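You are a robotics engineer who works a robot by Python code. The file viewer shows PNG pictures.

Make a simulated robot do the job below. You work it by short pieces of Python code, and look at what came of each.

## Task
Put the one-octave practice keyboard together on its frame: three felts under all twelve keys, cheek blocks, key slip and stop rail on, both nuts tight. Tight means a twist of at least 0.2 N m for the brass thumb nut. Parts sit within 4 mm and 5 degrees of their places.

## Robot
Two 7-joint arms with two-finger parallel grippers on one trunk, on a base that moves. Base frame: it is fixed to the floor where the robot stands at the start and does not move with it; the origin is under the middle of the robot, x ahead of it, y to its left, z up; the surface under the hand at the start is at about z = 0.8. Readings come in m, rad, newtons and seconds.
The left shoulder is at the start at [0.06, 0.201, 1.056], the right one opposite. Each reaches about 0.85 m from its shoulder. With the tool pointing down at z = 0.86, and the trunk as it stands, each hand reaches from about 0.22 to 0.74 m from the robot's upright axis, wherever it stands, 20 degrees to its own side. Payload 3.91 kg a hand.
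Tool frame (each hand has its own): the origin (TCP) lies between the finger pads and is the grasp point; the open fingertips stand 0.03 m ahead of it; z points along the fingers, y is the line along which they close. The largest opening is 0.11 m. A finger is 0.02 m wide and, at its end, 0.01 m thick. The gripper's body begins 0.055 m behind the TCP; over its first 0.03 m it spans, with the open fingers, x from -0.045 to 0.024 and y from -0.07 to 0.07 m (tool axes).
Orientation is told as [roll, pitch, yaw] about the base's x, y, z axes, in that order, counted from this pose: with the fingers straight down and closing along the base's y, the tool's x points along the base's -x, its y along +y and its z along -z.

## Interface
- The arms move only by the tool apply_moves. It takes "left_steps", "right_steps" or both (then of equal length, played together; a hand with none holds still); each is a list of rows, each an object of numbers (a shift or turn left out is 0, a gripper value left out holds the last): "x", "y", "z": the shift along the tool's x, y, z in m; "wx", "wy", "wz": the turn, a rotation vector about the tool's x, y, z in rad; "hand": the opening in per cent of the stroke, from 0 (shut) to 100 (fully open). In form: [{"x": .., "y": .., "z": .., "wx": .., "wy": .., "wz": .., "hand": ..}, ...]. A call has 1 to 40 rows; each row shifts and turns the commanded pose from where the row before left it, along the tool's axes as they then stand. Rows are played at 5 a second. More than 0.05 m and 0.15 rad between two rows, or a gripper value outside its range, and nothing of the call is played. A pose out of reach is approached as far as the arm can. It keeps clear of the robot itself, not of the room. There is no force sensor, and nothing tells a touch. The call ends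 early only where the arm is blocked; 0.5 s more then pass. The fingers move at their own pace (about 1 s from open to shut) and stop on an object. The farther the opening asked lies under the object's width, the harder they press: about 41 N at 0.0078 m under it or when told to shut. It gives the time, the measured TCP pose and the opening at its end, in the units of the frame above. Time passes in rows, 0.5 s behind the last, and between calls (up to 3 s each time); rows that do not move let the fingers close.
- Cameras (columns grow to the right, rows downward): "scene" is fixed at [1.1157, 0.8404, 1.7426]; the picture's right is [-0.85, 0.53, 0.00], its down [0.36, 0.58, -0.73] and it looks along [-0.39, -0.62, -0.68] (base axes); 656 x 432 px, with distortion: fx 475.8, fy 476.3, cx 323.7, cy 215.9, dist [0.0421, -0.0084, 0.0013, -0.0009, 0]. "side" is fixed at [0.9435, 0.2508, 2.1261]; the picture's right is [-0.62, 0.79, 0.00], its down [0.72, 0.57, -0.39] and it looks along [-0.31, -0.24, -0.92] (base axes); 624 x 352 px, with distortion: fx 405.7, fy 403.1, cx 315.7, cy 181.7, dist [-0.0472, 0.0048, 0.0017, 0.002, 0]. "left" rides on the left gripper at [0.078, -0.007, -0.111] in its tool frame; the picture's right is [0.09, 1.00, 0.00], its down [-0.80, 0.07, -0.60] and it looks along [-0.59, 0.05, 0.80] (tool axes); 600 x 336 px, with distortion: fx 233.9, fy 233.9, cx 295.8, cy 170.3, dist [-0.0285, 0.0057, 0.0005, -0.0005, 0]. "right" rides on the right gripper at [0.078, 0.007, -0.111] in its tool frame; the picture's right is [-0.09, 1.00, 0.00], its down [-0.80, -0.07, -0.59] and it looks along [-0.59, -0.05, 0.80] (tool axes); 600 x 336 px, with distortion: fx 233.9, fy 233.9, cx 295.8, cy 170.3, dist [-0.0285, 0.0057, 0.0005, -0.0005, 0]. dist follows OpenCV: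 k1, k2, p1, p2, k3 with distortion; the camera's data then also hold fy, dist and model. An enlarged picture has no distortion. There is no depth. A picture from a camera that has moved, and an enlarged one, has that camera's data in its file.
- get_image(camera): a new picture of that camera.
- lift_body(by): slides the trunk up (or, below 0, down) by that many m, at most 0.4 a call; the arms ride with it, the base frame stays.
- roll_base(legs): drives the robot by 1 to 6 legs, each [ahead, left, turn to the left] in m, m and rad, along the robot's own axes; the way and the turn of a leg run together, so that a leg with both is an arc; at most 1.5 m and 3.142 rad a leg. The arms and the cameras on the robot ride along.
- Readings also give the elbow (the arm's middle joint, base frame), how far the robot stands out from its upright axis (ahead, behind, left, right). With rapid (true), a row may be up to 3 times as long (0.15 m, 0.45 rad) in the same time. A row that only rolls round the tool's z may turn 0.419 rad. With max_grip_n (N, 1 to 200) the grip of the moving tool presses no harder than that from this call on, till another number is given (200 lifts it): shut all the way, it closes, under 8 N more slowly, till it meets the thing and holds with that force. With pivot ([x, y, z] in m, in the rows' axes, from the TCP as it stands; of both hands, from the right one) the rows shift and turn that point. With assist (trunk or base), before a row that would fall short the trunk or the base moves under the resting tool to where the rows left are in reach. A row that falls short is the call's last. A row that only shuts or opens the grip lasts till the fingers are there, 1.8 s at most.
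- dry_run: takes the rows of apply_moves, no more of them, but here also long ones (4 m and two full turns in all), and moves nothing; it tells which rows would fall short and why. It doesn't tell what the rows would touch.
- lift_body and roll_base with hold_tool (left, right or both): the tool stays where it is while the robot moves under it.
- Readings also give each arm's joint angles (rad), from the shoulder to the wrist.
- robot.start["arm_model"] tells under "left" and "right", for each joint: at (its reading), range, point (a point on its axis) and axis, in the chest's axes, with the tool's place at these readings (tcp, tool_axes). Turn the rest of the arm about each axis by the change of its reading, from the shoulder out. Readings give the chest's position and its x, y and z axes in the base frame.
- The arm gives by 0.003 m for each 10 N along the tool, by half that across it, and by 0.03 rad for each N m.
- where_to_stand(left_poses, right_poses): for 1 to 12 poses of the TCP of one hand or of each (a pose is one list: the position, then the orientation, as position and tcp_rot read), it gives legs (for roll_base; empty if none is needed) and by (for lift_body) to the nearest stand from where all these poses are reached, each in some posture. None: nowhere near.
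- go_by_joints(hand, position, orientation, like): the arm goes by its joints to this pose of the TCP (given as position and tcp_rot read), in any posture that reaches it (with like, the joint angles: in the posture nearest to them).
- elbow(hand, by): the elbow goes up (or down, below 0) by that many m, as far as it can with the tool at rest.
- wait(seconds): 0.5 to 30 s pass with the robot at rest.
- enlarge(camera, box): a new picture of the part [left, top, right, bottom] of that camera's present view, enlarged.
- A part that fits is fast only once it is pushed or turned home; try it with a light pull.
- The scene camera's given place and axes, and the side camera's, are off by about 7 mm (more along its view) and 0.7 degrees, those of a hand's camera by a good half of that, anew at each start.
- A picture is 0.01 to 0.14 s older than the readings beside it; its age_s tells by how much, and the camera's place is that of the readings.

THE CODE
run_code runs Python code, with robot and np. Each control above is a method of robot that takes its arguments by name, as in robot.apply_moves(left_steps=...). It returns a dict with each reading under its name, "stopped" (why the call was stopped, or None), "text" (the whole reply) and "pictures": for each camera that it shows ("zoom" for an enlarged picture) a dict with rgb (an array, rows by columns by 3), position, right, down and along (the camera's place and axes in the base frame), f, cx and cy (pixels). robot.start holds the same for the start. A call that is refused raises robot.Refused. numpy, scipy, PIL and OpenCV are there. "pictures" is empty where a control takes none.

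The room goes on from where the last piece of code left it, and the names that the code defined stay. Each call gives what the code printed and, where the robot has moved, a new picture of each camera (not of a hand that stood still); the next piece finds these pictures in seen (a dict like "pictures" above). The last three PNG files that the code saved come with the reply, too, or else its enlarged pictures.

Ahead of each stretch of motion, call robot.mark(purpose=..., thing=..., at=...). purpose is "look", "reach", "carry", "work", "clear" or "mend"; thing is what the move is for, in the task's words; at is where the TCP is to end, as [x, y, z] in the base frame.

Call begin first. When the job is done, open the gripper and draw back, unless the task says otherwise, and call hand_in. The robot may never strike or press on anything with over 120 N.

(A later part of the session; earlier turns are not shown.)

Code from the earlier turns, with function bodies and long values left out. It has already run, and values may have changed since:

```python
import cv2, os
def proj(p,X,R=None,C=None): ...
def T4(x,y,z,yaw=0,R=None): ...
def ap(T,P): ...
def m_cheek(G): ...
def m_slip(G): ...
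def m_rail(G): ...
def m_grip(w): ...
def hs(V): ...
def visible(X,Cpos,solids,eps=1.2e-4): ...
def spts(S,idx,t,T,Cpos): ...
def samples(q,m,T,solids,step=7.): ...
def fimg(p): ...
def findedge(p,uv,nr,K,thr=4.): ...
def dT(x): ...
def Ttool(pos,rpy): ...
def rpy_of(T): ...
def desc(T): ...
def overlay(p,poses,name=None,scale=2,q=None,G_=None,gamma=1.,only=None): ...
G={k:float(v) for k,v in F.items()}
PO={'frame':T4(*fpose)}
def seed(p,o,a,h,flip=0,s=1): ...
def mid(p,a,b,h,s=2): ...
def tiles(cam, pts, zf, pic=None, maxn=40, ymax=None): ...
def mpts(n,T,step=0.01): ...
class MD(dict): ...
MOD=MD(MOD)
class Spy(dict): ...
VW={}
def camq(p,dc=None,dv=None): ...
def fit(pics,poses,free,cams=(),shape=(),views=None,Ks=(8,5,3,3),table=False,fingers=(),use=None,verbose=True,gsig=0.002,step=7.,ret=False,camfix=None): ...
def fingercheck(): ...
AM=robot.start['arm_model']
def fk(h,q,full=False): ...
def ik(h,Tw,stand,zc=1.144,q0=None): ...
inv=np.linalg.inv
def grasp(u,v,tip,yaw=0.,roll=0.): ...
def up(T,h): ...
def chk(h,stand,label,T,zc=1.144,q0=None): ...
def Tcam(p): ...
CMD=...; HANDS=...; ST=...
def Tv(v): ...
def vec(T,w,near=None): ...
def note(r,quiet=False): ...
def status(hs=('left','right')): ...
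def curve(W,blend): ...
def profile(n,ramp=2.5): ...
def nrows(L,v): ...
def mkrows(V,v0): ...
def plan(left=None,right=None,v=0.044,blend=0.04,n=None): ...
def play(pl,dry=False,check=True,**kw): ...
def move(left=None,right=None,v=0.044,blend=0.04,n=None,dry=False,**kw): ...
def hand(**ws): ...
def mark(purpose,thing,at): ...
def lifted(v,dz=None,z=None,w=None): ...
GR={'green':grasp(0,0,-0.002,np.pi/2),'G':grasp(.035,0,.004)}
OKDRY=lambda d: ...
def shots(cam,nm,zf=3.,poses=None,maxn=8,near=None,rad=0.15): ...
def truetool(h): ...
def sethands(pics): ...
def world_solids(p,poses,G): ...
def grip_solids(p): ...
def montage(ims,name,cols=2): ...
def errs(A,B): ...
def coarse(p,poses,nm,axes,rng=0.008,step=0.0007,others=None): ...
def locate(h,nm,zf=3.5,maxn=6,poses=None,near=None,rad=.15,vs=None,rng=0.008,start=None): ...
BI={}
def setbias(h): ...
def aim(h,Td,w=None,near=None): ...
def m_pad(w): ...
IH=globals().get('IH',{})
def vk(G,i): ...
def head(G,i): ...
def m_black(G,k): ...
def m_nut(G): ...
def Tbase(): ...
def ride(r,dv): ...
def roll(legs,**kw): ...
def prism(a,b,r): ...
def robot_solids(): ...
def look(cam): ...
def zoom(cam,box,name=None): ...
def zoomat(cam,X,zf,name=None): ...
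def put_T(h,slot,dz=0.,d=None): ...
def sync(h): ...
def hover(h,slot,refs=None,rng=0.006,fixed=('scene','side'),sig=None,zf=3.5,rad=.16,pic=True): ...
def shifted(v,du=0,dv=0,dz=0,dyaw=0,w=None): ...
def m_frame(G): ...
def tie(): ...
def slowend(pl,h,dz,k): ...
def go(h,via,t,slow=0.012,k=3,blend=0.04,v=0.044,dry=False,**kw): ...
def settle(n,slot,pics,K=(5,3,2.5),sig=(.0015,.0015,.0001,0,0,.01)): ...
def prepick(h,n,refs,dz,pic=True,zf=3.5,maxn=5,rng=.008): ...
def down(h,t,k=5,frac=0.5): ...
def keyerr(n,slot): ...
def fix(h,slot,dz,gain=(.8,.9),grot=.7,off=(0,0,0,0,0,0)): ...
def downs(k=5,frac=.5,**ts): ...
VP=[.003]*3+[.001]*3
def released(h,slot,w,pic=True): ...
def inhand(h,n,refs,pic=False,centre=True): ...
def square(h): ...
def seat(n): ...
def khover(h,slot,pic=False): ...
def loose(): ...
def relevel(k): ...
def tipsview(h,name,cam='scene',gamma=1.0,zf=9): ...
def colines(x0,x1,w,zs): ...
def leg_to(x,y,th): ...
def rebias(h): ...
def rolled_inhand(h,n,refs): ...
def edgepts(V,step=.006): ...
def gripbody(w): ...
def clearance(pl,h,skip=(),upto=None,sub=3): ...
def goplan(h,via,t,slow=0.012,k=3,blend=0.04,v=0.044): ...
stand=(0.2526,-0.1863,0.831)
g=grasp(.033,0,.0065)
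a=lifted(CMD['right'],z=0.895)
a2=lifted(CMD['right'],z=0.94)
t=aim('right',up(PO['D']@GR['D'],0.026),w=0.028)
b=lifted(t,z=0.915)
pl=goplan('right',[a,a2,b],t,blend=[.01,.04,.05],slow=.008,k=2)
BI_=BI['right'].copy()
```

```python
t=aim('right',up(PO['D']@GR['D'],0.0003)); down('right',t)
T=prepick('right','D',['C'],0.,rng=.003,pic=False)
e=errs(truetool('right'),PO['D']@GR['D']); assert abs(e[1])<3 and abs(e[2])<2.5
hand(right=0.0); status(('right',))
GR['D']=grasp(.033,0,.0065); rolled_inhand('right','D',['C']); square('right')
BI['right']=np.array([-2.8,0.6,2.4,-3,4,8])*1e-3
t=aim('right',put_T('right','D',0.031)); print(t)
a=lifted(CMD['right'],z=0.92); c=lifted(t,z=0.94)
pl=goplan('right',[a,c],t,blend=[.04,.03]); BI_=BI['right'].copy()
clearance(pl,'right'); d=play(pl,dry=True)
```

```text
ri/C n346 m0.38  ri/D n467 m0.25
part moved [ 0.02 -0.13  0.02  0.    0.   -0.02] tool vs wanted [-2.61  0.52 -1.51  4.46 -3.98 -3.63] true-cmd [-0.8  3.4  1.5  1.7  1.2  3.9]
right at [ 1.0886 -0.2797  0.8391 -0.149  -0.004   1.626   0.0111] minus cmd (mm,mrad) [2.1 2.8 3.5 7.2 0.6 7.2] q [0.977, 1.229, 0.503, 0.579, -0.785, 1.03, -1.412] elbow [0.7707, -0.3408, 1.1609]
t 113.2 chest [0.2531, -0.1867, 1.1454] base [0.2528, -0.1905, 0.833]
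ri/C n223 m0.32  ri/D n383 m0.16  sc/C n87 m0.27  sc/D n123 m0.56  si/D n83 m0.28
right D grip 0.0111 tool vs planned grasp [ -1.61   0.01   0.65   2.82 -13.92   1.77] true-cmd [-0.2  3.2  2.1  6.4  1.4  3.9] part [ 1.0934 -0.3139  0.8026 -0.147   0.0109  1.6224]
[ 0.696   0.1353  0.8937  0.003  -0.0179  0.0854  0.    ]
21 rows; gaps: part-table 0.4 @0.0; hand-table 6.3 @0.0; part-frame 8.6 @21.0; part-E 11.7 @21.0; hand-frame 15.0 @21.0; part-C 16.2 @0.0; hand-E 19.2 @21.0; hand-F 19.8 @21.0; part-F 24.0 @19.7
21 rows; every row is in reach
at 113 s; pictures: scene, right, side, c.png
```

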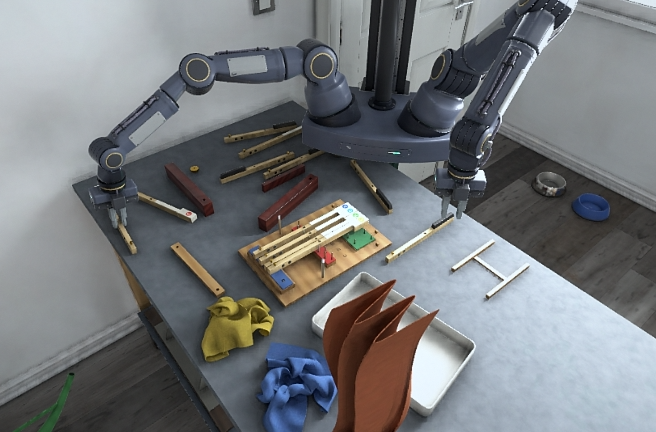

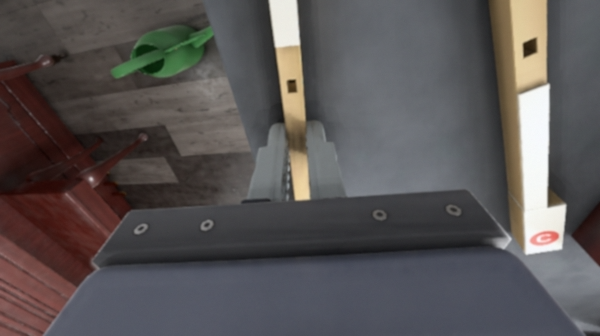

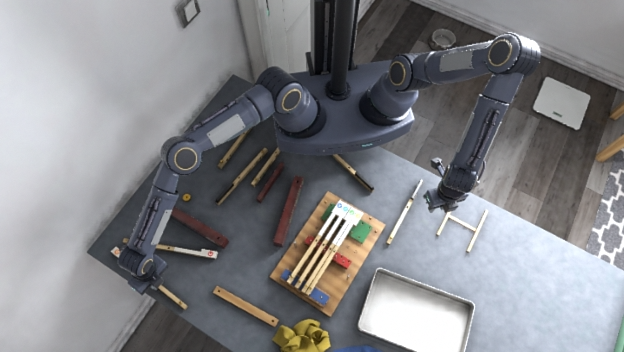

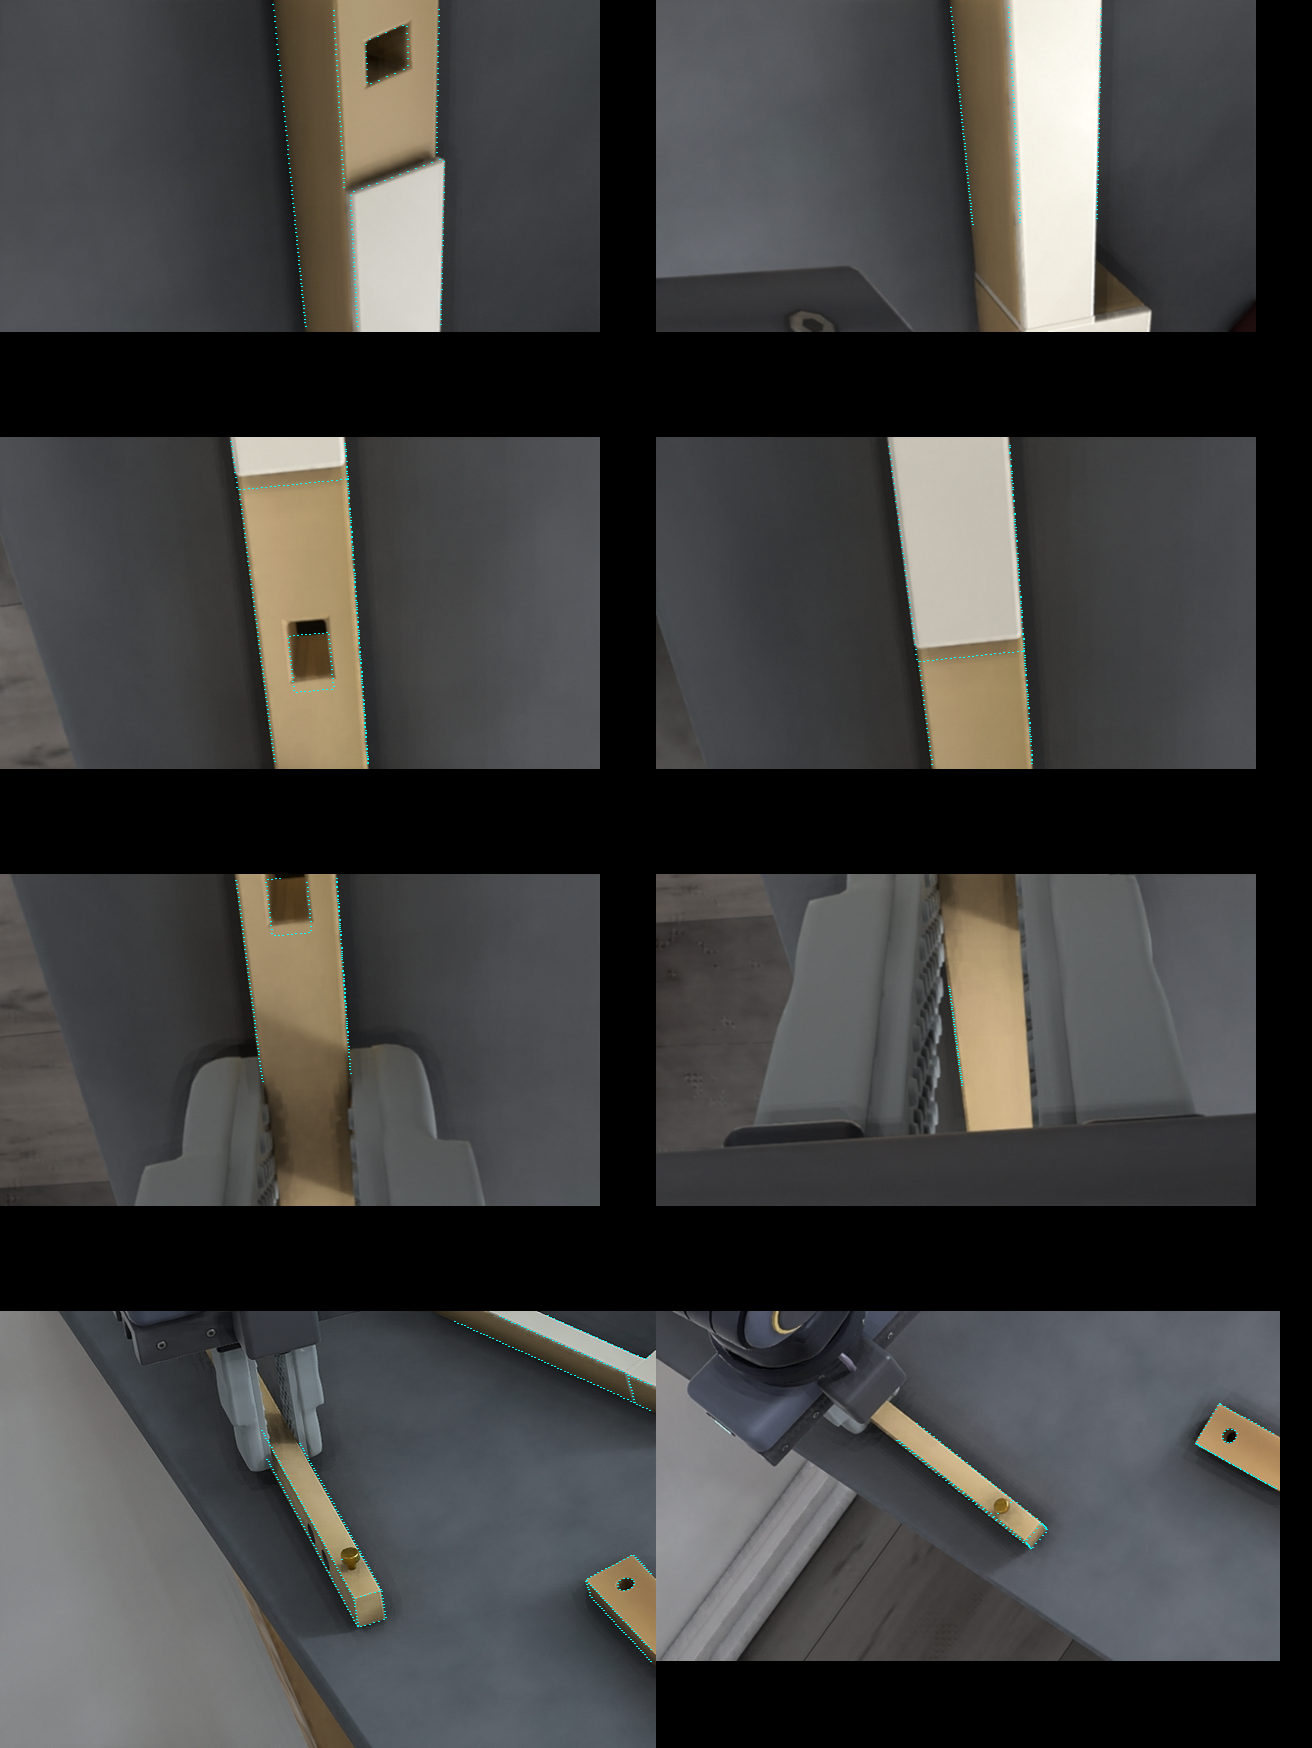

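```python
src='''
def along(h,n,pics,rng=.004,step=.0002,ax=0):
    "best shift of a part along one of its own axes, from the edges that run across it"
    sc=[]; g=np.arange(-rng,rng+1e-9,step); tot=np.zeros(len(g)); a=PO[n][:3,ax]
    for p in pics:
        if p['cam']!=h: continue
        q=camq(p); m=MOD[n](G); idx,t,uv,nr=samples(q,m,PO[n],world_solids(p,{n:PO[n]},G),step=3)
        if not len(idx): continue
        X,tan=spts(m.S,idx,t,PO[n],q['position']); k=np.abs(tan@a)<.5
        if not k.any(): continue
        F=fimg(p); at=lambda u:cv2.remap(F,u[None,:,0].astype(np.float32),u[None,:,1].astype(np.float32),cv2.INTER_LINEAR,borderMode=cv2.BORDER_REPLICATE)[0]
        for i,d in enumerate(g):
            u=proj(q,X[k]+d*a); tot[i]+=np.sqrt(np.minimum(np.linalg.norm(at(u+2*nr[k])-at(u-2*nr[k]),axis=1),120)).sum()
    d=g[tot.argmax()]; PO[n]=PO[n].copy(); PO[n][:3,3]+=d*a; return d
def rolled_inhand(h,n,refs,pic=True,fr=None,keep=False):
    b=look(h); VW[b['view']]=np.zeros(6); nm=refs+[n]
    Tt=Tv(CMD[h][:6]+BI[h]); VW[b['view']][:3]=Tt[:3,3]-b['hands'][h][0][:3,3]
    if keep:
        D=inv(Tt)@PO[n]; g=ap(D,ap(GR[n],[0,0,0.03])); PO[n]=Tt@T4(0,-g[1],0)@D
    else: PO[n]=Tt@inv(GR[n])
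    fr={n:fr or [.002,.001,.002,.02,.01,.01]}
    if refs: fit([b],PO,{},views=VP,Ks=(2.5,2,1.5),step=4,use=refs,verbose=False)
    T=(shots(h,refs,3.,maxn=2) if refs else [])+shots(h,[n],4.5,maxn=4)+shots('scene',[n],6,maxn=2)+shots('side',[n],6,maxn=2)
    fit(T,PO,fr,views=VP,Ks=(6,4),use=nm,verbose=False); print('along',along(h,n,T))
    o=fit(T,PO,fr,views=VP,Ks=(4,3,2.5),use=nm)
    IH[h]=(n,inv(truetool(h))@PO[n]); setbias(h)
    print(h,n,'grip',HANDS[h][1],'tool vs planned grasp',errs(truetool(h),PO[n]@GR[n]),'true-cmd',np.round(BI[h]*1000,1),'part',desc(PO[n]))
    if pic: montage([overlay(p,PO,scale=1) for p in T],'c.png')
'''
open('lib21.py','w').write(src); exec(src)
BI['right']=np.array([-0.2,3.2,2.1,6.4,1.4,3.9])*1e-3
rolled_inhand('right','D',['C']); square('right')
```

```text
along -0.001799999999999999
ri/C n224 m0.32  ri/D n385 m0.17  sc/C n84 m0.40  sc/D n122 m0.45  si/D n81 m0.39
right D grip 0.0111 tool vs planned grasp [ -2.78   0.05   0.13   3.93 -18.62   1.48] true-cmd [-0.3  3.4  1.9  6.2  1.6  4.5] part [ 1.0934 -0.3151  0.8021 -0.1461  0.0157  1.622 ]
at 113 s; pictures: c.png
```

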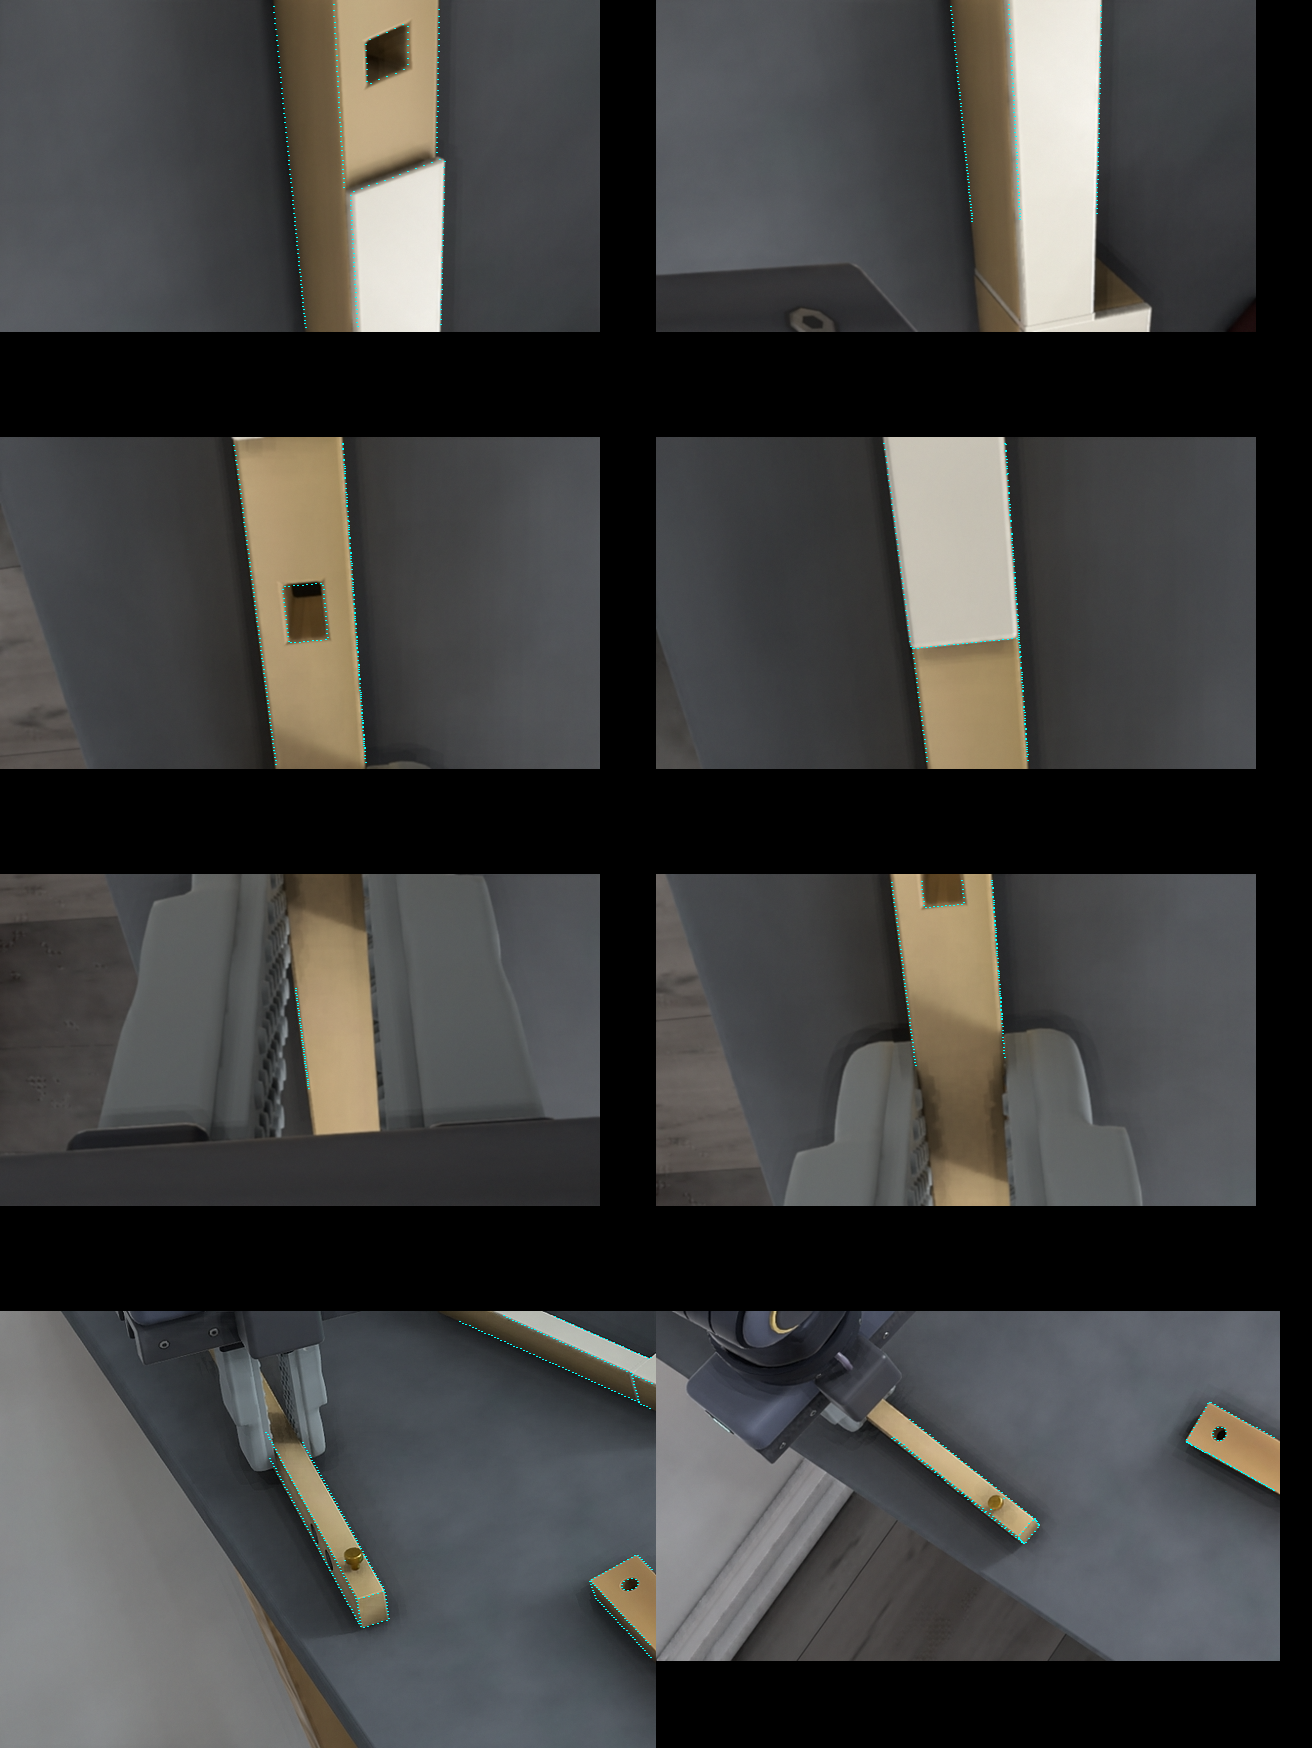

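```python
n_,D_=IH['right']; IH['right']=(n_,inv(inv(D_)@dT(np.array([0,0,0,0,0.006,0]))))
print(desc(inv(IH['right'][1])))
BI['right']=np.array([-2.8,0.6,2.4,-3,4,8])*1e-3
t=aim('right',put_T('right','D',0.031)); print(t)
a=lifted(CMD['right'],z=0.925); c=lifted(t,z=0.94)
pl=goplan('right',[a,c],t,blend=[.04,.03])
mark('carry','key D',aim('right',put_T('right','D',0)))
play(pl); status(('right',))
e,f=khover('right','D',pic=True)
```

```text
[ 0.0358 -0.0001  0.0364  3.1416  0.0126  3.1401]
[ 0.6971  0.1354  0.8943  0.003  -0.0166  0.0857  0.    ]
right at [ 0.6952  0.135   0.8968 -0.001  -0.011   0.09    0.0111] minus cmd (mm,mrad) [-1.9 -0.4  2.5 -4.   5.6  4.3] q [-0.03, 1.037, 0.187, 1.461, -0.728, 0.836, 1.415] elbow [0.675, -0.0989, 1.3092]
t 118.5 chest [0.2522, -0.1871, 1.1456] base [0.2528, -0.1905, 0.833]
from grip   [-0.76 -0.4  29.98 -2.96  1.76 -3.23]
fixed cams  [-0.34 -0.47 28.76 -3.01 -2.74 -2.93]
ri/A n424 m0.30  ri/D n688 m0.28  ri/E n704 m0.35  ri/F n574 m0.22  ri/G n584 m0.33  ri/frame n1156 m0.42  ri/red n620 m0.58  sc/A n95 m0.11  sc/D n367 m0.40  sc/E n121 m0.29  sc/F n210 m0.48  sc/G n146 m0.33  sc/blue n55 m0.14  sc/frame n460 m0.24  sc/green n218 m0.54  sc/red n94 m0.56  si/A n99 m0.40  si/D n115 m0.51  si/E n91 m0.55  si/F n105 m0.51  si/G n112 m0.16  si/blue n127 m0.38  si/frame n338 m0.42  si/green n31 m0.31
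width seen 12.09
joint       [-0.56 -0.52 28.51 -2.95 -3.58 -1.45] sd [0.03 0.02 0.07 0.29 0.78 0.36]
slip in grip [ 0.24 -0.06 -1.57 -0.18 -7.34  1.15]
true-cmd [-3.4  0.1  1.4 -5.8  7.8  5.4] tool in part [ 0.0358 -0.0001  0.0377  3.1414  0.0053  3.139 ]
D hole [-0.56 -0.52 28.51] front pin [-0.56 -0.32 28.02] tail [-0.56 -0.73 29.05] rot [-2.95 -3.58 -1.45]
at 119 s; pictures: scene, right, side, a.png, b.png
```

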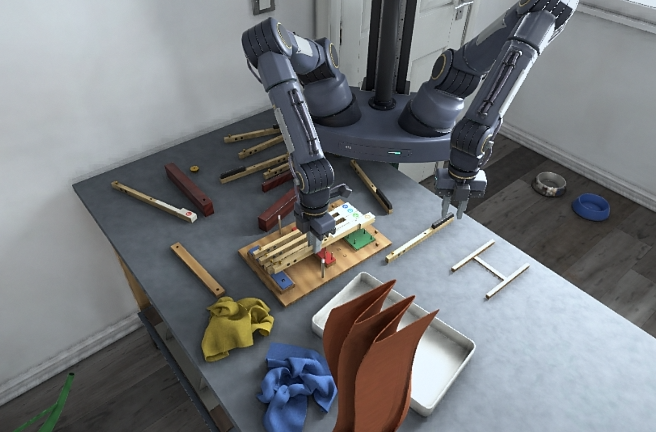

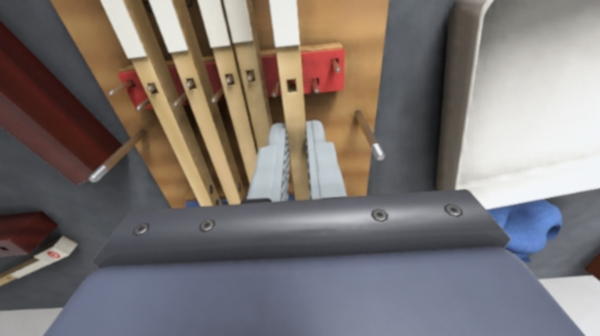

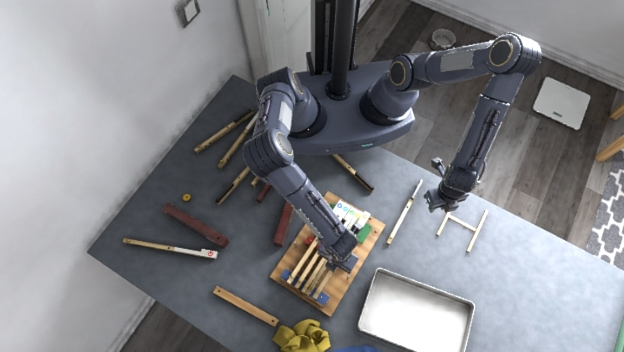

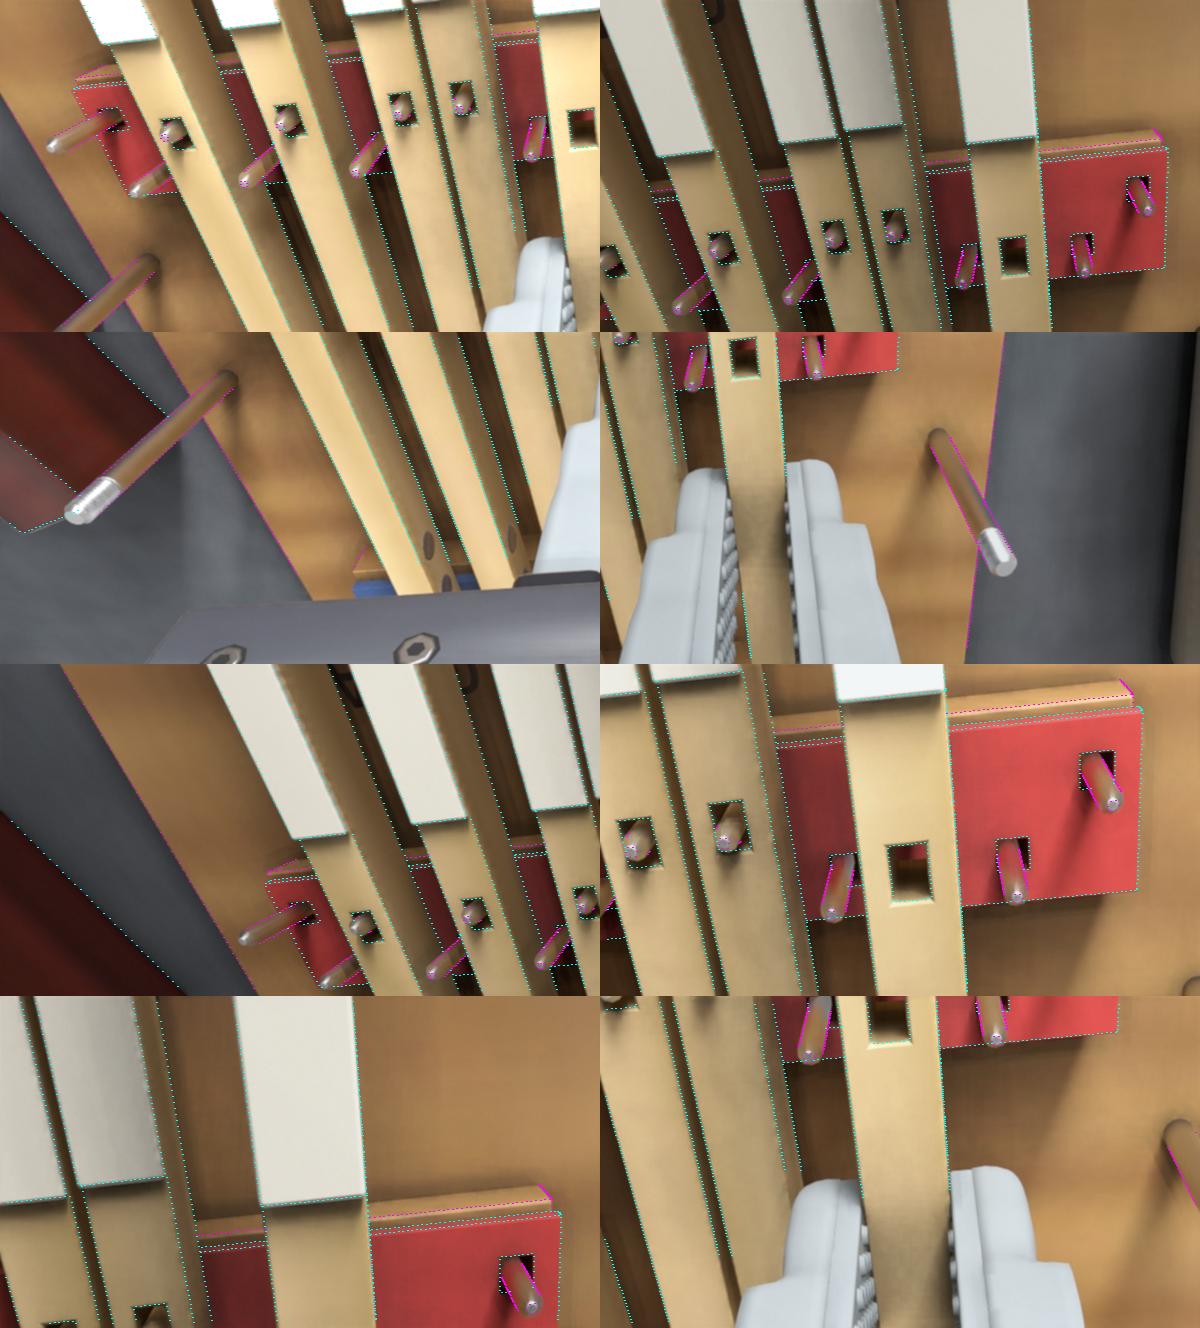

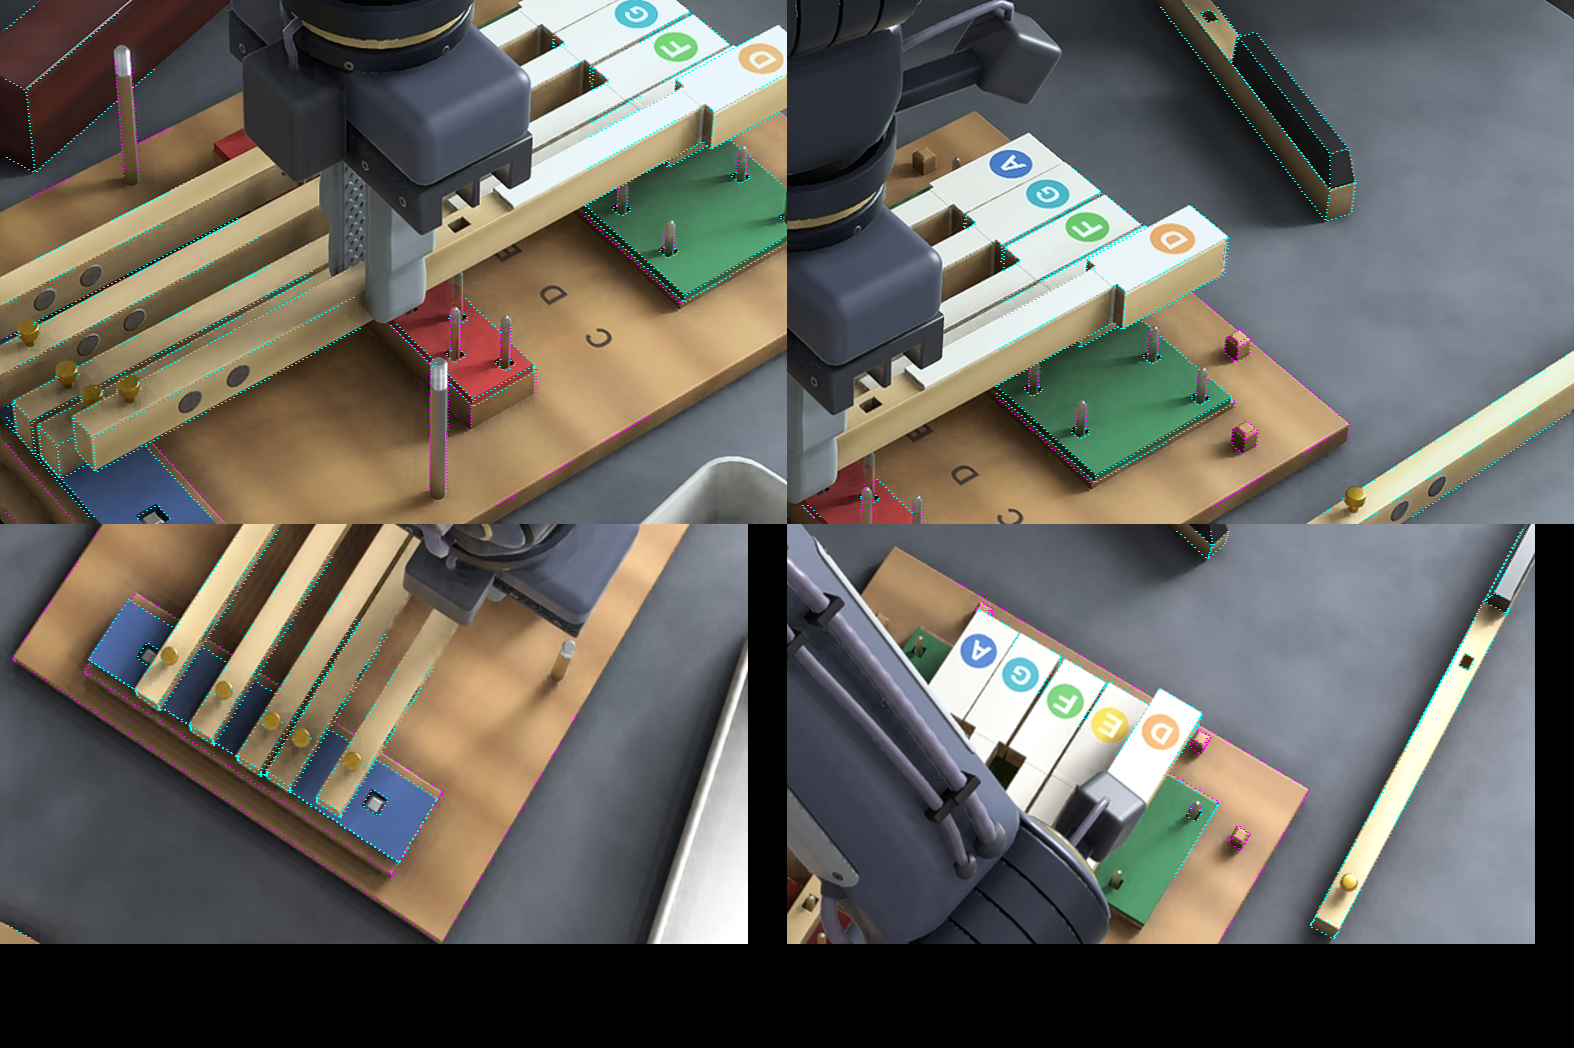

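```python
keyerr('E','E')
t=shifted(CMD['right'],du=0.0,dv=0.0005,dz=-0.0088,dyaw=0.0); down('right',t,k=3,frac=.4)
e,f=khover('right','D')
```

```text
E hole [-0.97  0.37  0.08] front pin [-0.97 -0.06  0.07] tail [-0.97  0.84  0.1 ] rot [-1.14 -0.11  3.12]
from grip   [-0.54 -0.29 21.9  -2.8  -4.34 -2.02]
fixed cams  [-0.46 -0.49 21.88 -2.83 -3.1  -3.67]
ri/A n370 m0.30  ri/D n636 m0.27  ri/E n773 m0.34  ri/F n589 m0.20  ri/G n497 m0.33  ri/frame n1140 m0.43  ri/red n609 m0.53  sc/A n87 m0.07  sc/D n359 m0.32  sc/E n111 m0.21  sc/F n202 m0.48  sc/G n124 m0.30  sc/blue n64 m0.17  sc/frame n461 m0.22  sc/green n207 m0.51  sc/red n87 m0.55  si/A n97 m0.62  si/D n115 m0.71  si/E n88 m0.35  si/F n108 m0.73  si/G n116 m0.39  si/blue n129 m0.46  si/frame n341 m0.43  si/green n33 m0.18
width seen 12.10
joint       [-0.54 -0.36 21.88 -2.77 -4.14 -2.01] sd [0.03 0.02 0.07 0.29 0.76 0.36]
slip in grip [ 0.03 -0.01 -0.06 -0.04  0.37 -0.1 ]
true-cmd [-3.4 -0.3  3.6 -5.7  6.8  5. ] tool in part [ 0.0358 -0.      0.0377  3.1415  0.0057  3.1391]
D hole [-0.54 -0.36 21.88] front pin [-0.54 -0.08 21.31] tail [-0.54 -0.66 22.5 ] rot [-2.77 -4.14 -2.01]
at 119 s; pictures: scene, right, side, 1116_zoom.png, 1118_zoom.png, 1119_zoom.png
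```

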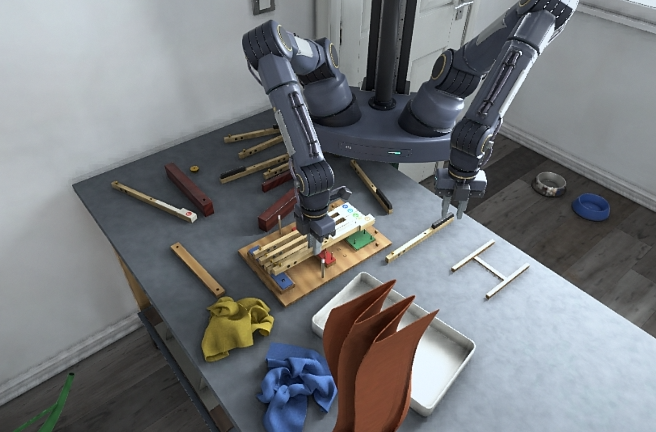

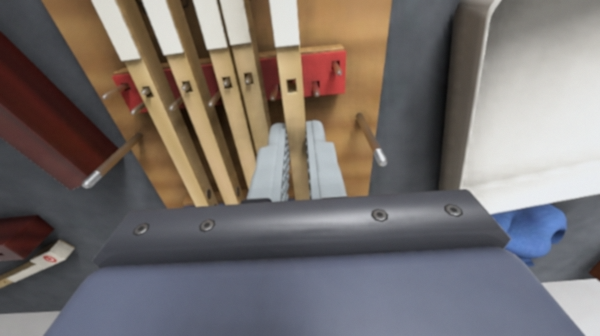

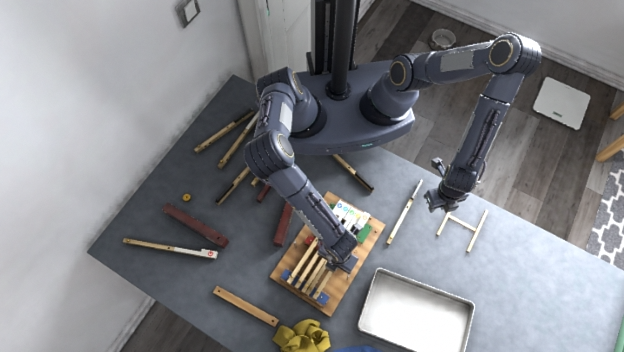

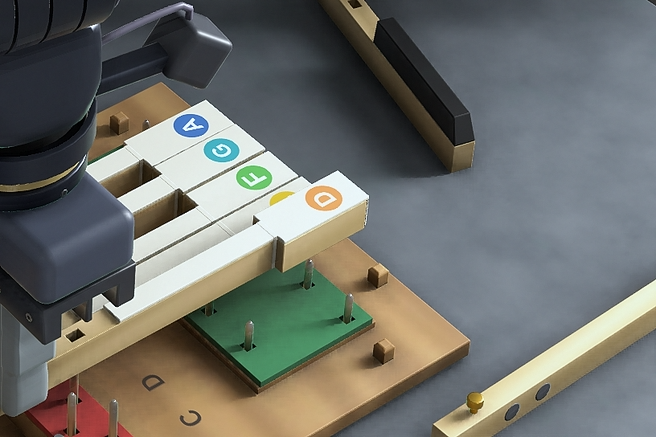

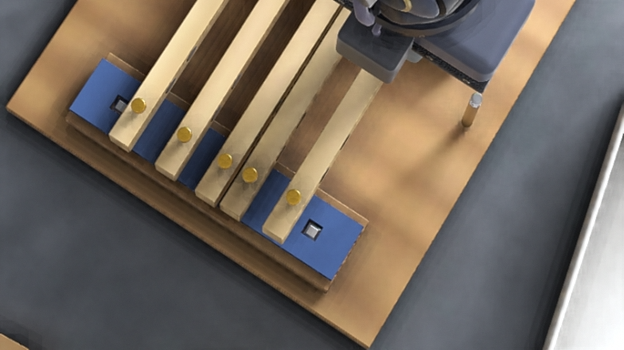

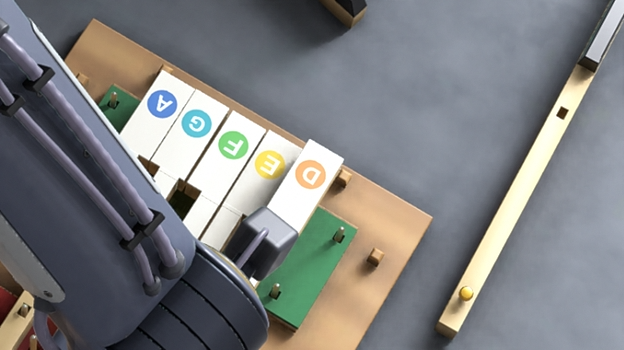

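```python
t=shifted(CMD['right'],du=0.0002,dv=0.0003,dz=-0.0216); move(right=[t],n=5)
e,f=khover('right','D')
assert e[2]<1.6 and f[2]<2.2
released('right','D',0.016)
```

```text
from grip   [ 0.04 -0.37 -0.14 -2.08 -4.34 -1.31]
fixed cams  [ 0.06 -0.51  0.14 -2.11 -0.02 -3.21]
ri/A n353 m0.37  ri/D n566 m0.25  ri/E n827 m0.38  ri/F n499 m0.22  ri/G n407 m0.37  ri/frame n1101 m0.59  ri/red n621 m0.45  sc/A n75 m0.09  sc/D n364 m0.30  sc/E n266 m0.47  sc/F n163 m0.56  sc/G n70 m0.23  sc/blue n88 m0.34  sc/frame n427 m0.23  sc/green n156 m0.57  sc/red n74 m0.75  si/A n98 m0.51  si/D n115 m0.57  si/E n106 m0.45  si/F n110 m0.71  si/G n113 m0.28  si/blue n122 m0.47  si/frame n355 m0.36  si/green n36 m0.16
width seen 12.11
joint       [ 0.02 -0.41  0.2  -2.06 -1.24 -1.81] sd [0.03 0.02 0.07 0.29 0.77 0.36]
slip in grip [ 0.02 -0.01  0.26  0.07  3.56 -0.73]
true-cmd [-3.1 -0.6  3.3 -5.1  6.2  5.9] tool in part [ 0.0356  0.      0.0376 -3.1415  0.0092  3.1398]
D hole [ 0.02 -0.41  0.2 ] front pin [ 0.02 -0.16  0.03] tail [ 0.01 -0.68  0.39] rot [-2.06 -1.24 -1.81]
ri/A n388 m0.34  ri/E n445 m0.37  ri/F n359 m0.16  ri/G n415 m0.40  ri/frame n700 m0.59  ri/red n304 m0.42
right view [-1.28  0.82  1.29 -3.07 -3.41  4.97] sd [0.03 0.02 0.05 0.44 0.78 0.22] true-cmd [-3.21 -0.46  1.06 -7.02  7.76  6.03]
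ri/D n349 m0.27  sc/D n359 m0.35  si/D n114 m0.63
D hole [ 0.06 -0.26  0.25] front pin [0.06 0.08 0.13] tail [ 0.06 -0.63  0.37] rot [-0.54 -0.82 -2.46]
at 122 s; pictures: scene, right, side, c.png
```

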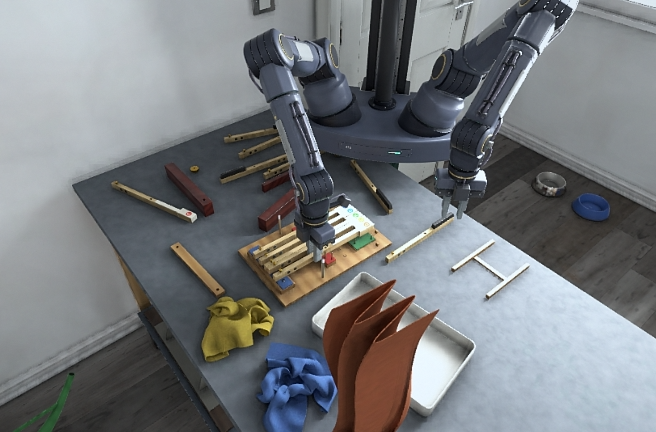

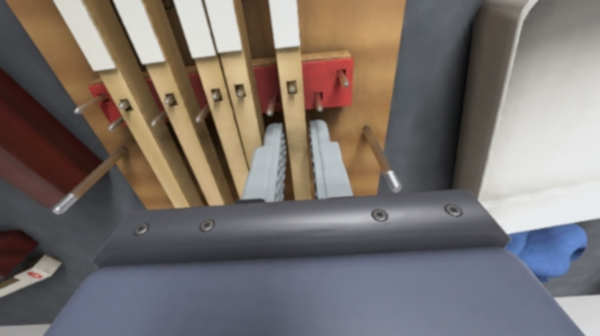

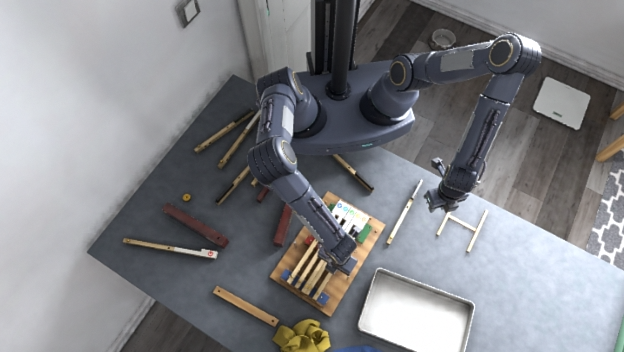

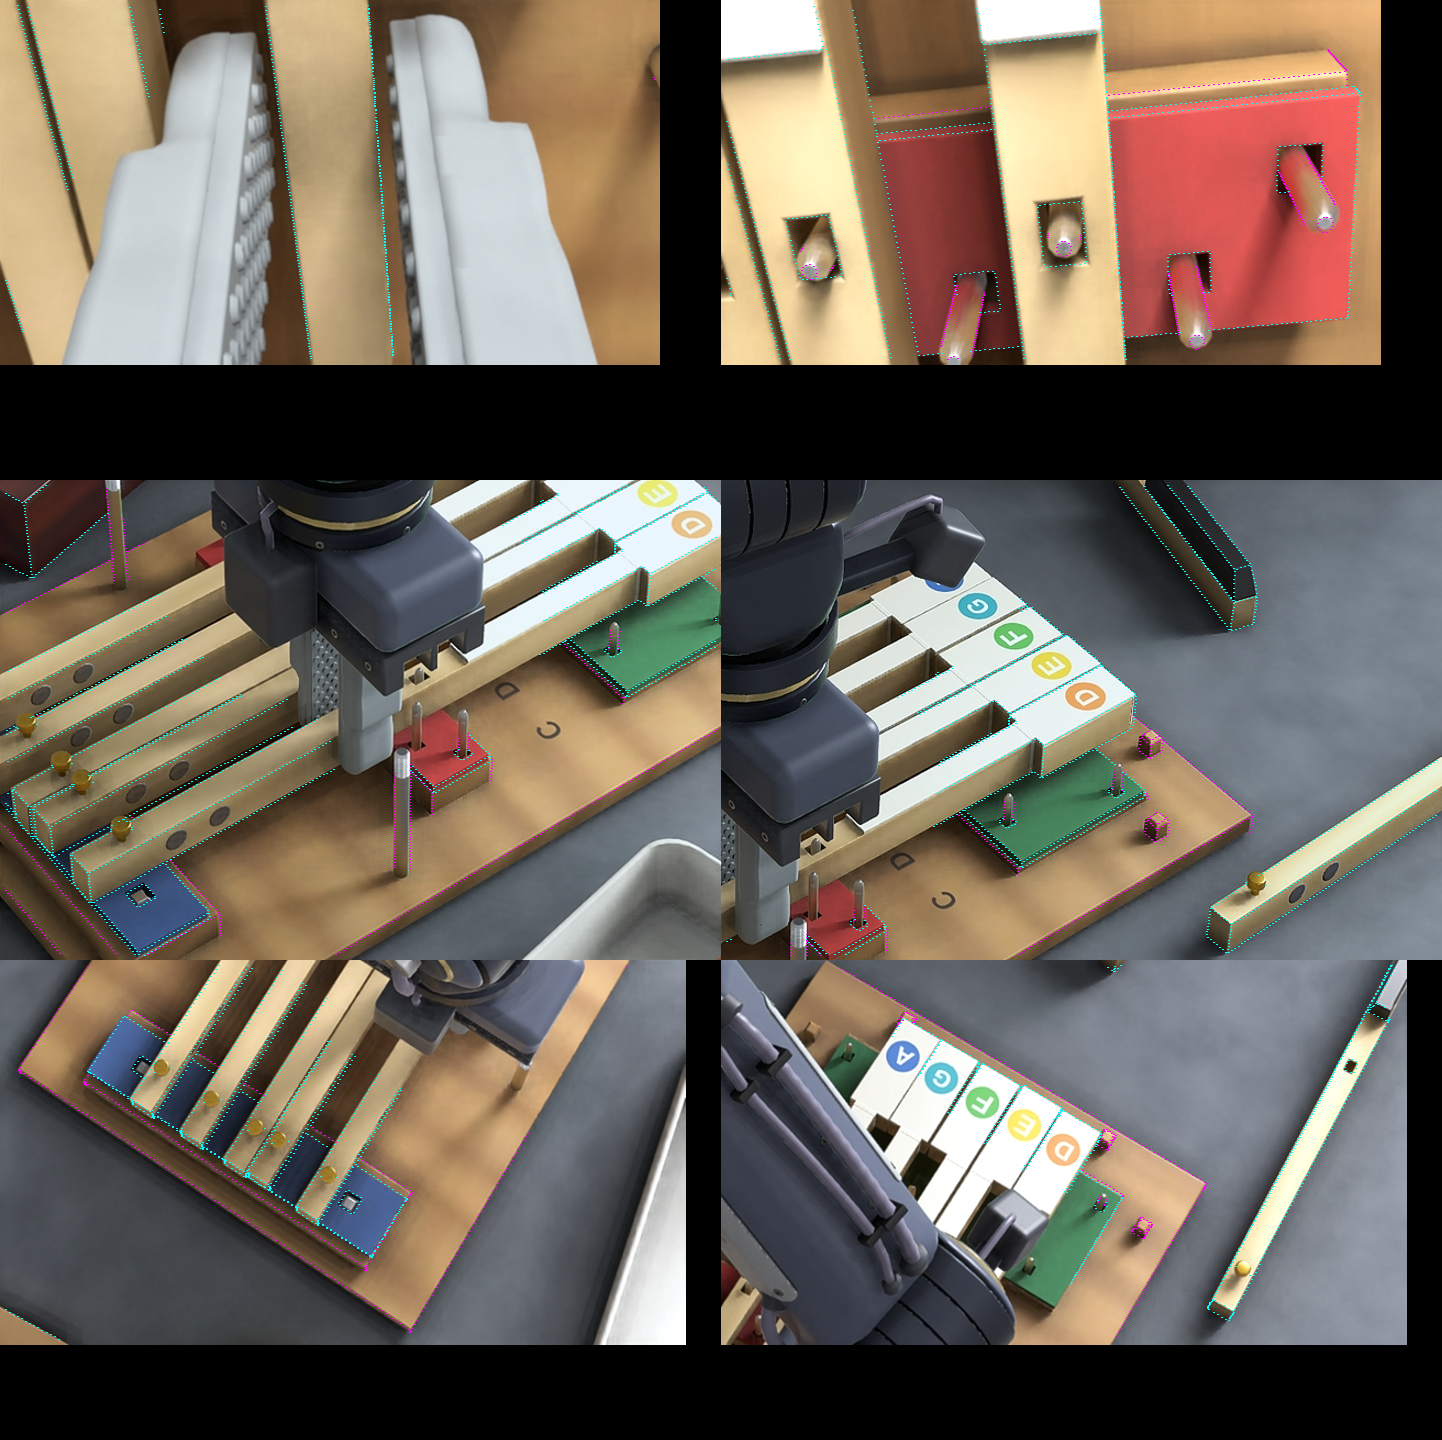

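```python
GR['C']=grasp(.0285,0,.006)
a=lifted(CMD['right'],z=0.895); a2=lifted(CMD['right'],z=0.94)
B0=BI['right'].copy(); BI['right']=np.array([1.0,1.8,1.8,0,6,3])*1e-3
t=aim('right',up(PO['C']@GR['C'],0.026),w=0.028); b=lifted(t,z=0.915)
pl=goplan('right',[a,a2,b],t,blend=[.01,.04,.05],slow=.008,k=2)
B1=BI['right'].copy(); BI['right']=B0; clearance(pl,'right'); BI['right']=B1
mark('reach','key C',aim('right',PO['C']@GR['C']))
play(pl); status(('right',))
T=prepick('right','C',['cheek2'],0.026,rng=.01)
```

```text
20 rows; gaps: hand-D 1.8 @0.7; hand-E 3.4 @0.7; hand-red 8.6 @0.0; hand-frame 9.9 @0.0; hand-F 10.1 @0.0; hand-C 15.9 @20.0
right at [ 0.9961 -0.3606  0.8609 -0.007  -0.003  -1.066   0.0282] minus cmd (mm,mrad) [ 0.4 -0.3  1.2 -7.   3.  11.5] q [0.997, 0.925, 0.054, 1.028, -0.309, 0.922, 1.082] elbow [0.7458, -0.3625, 1.2594]
t 126.4 chest [0.254, -0.1863, 1.1437] base [0.2528, -0.1905, 0.833]
ri/C n455 m0.61  ri/cheek2 n353 m0.36
part moved [ 0.15  0.1   0.09  0.    0.   -2.49] tool vs wanted [ 0.61 -0.09 -0.42  9.91 -3.38 -8.46] true-cmd [ 0.7  2.2  2.3 -9.9  2.7  9. ]
at 126 s; pictures: scene, right, side, a.png
```

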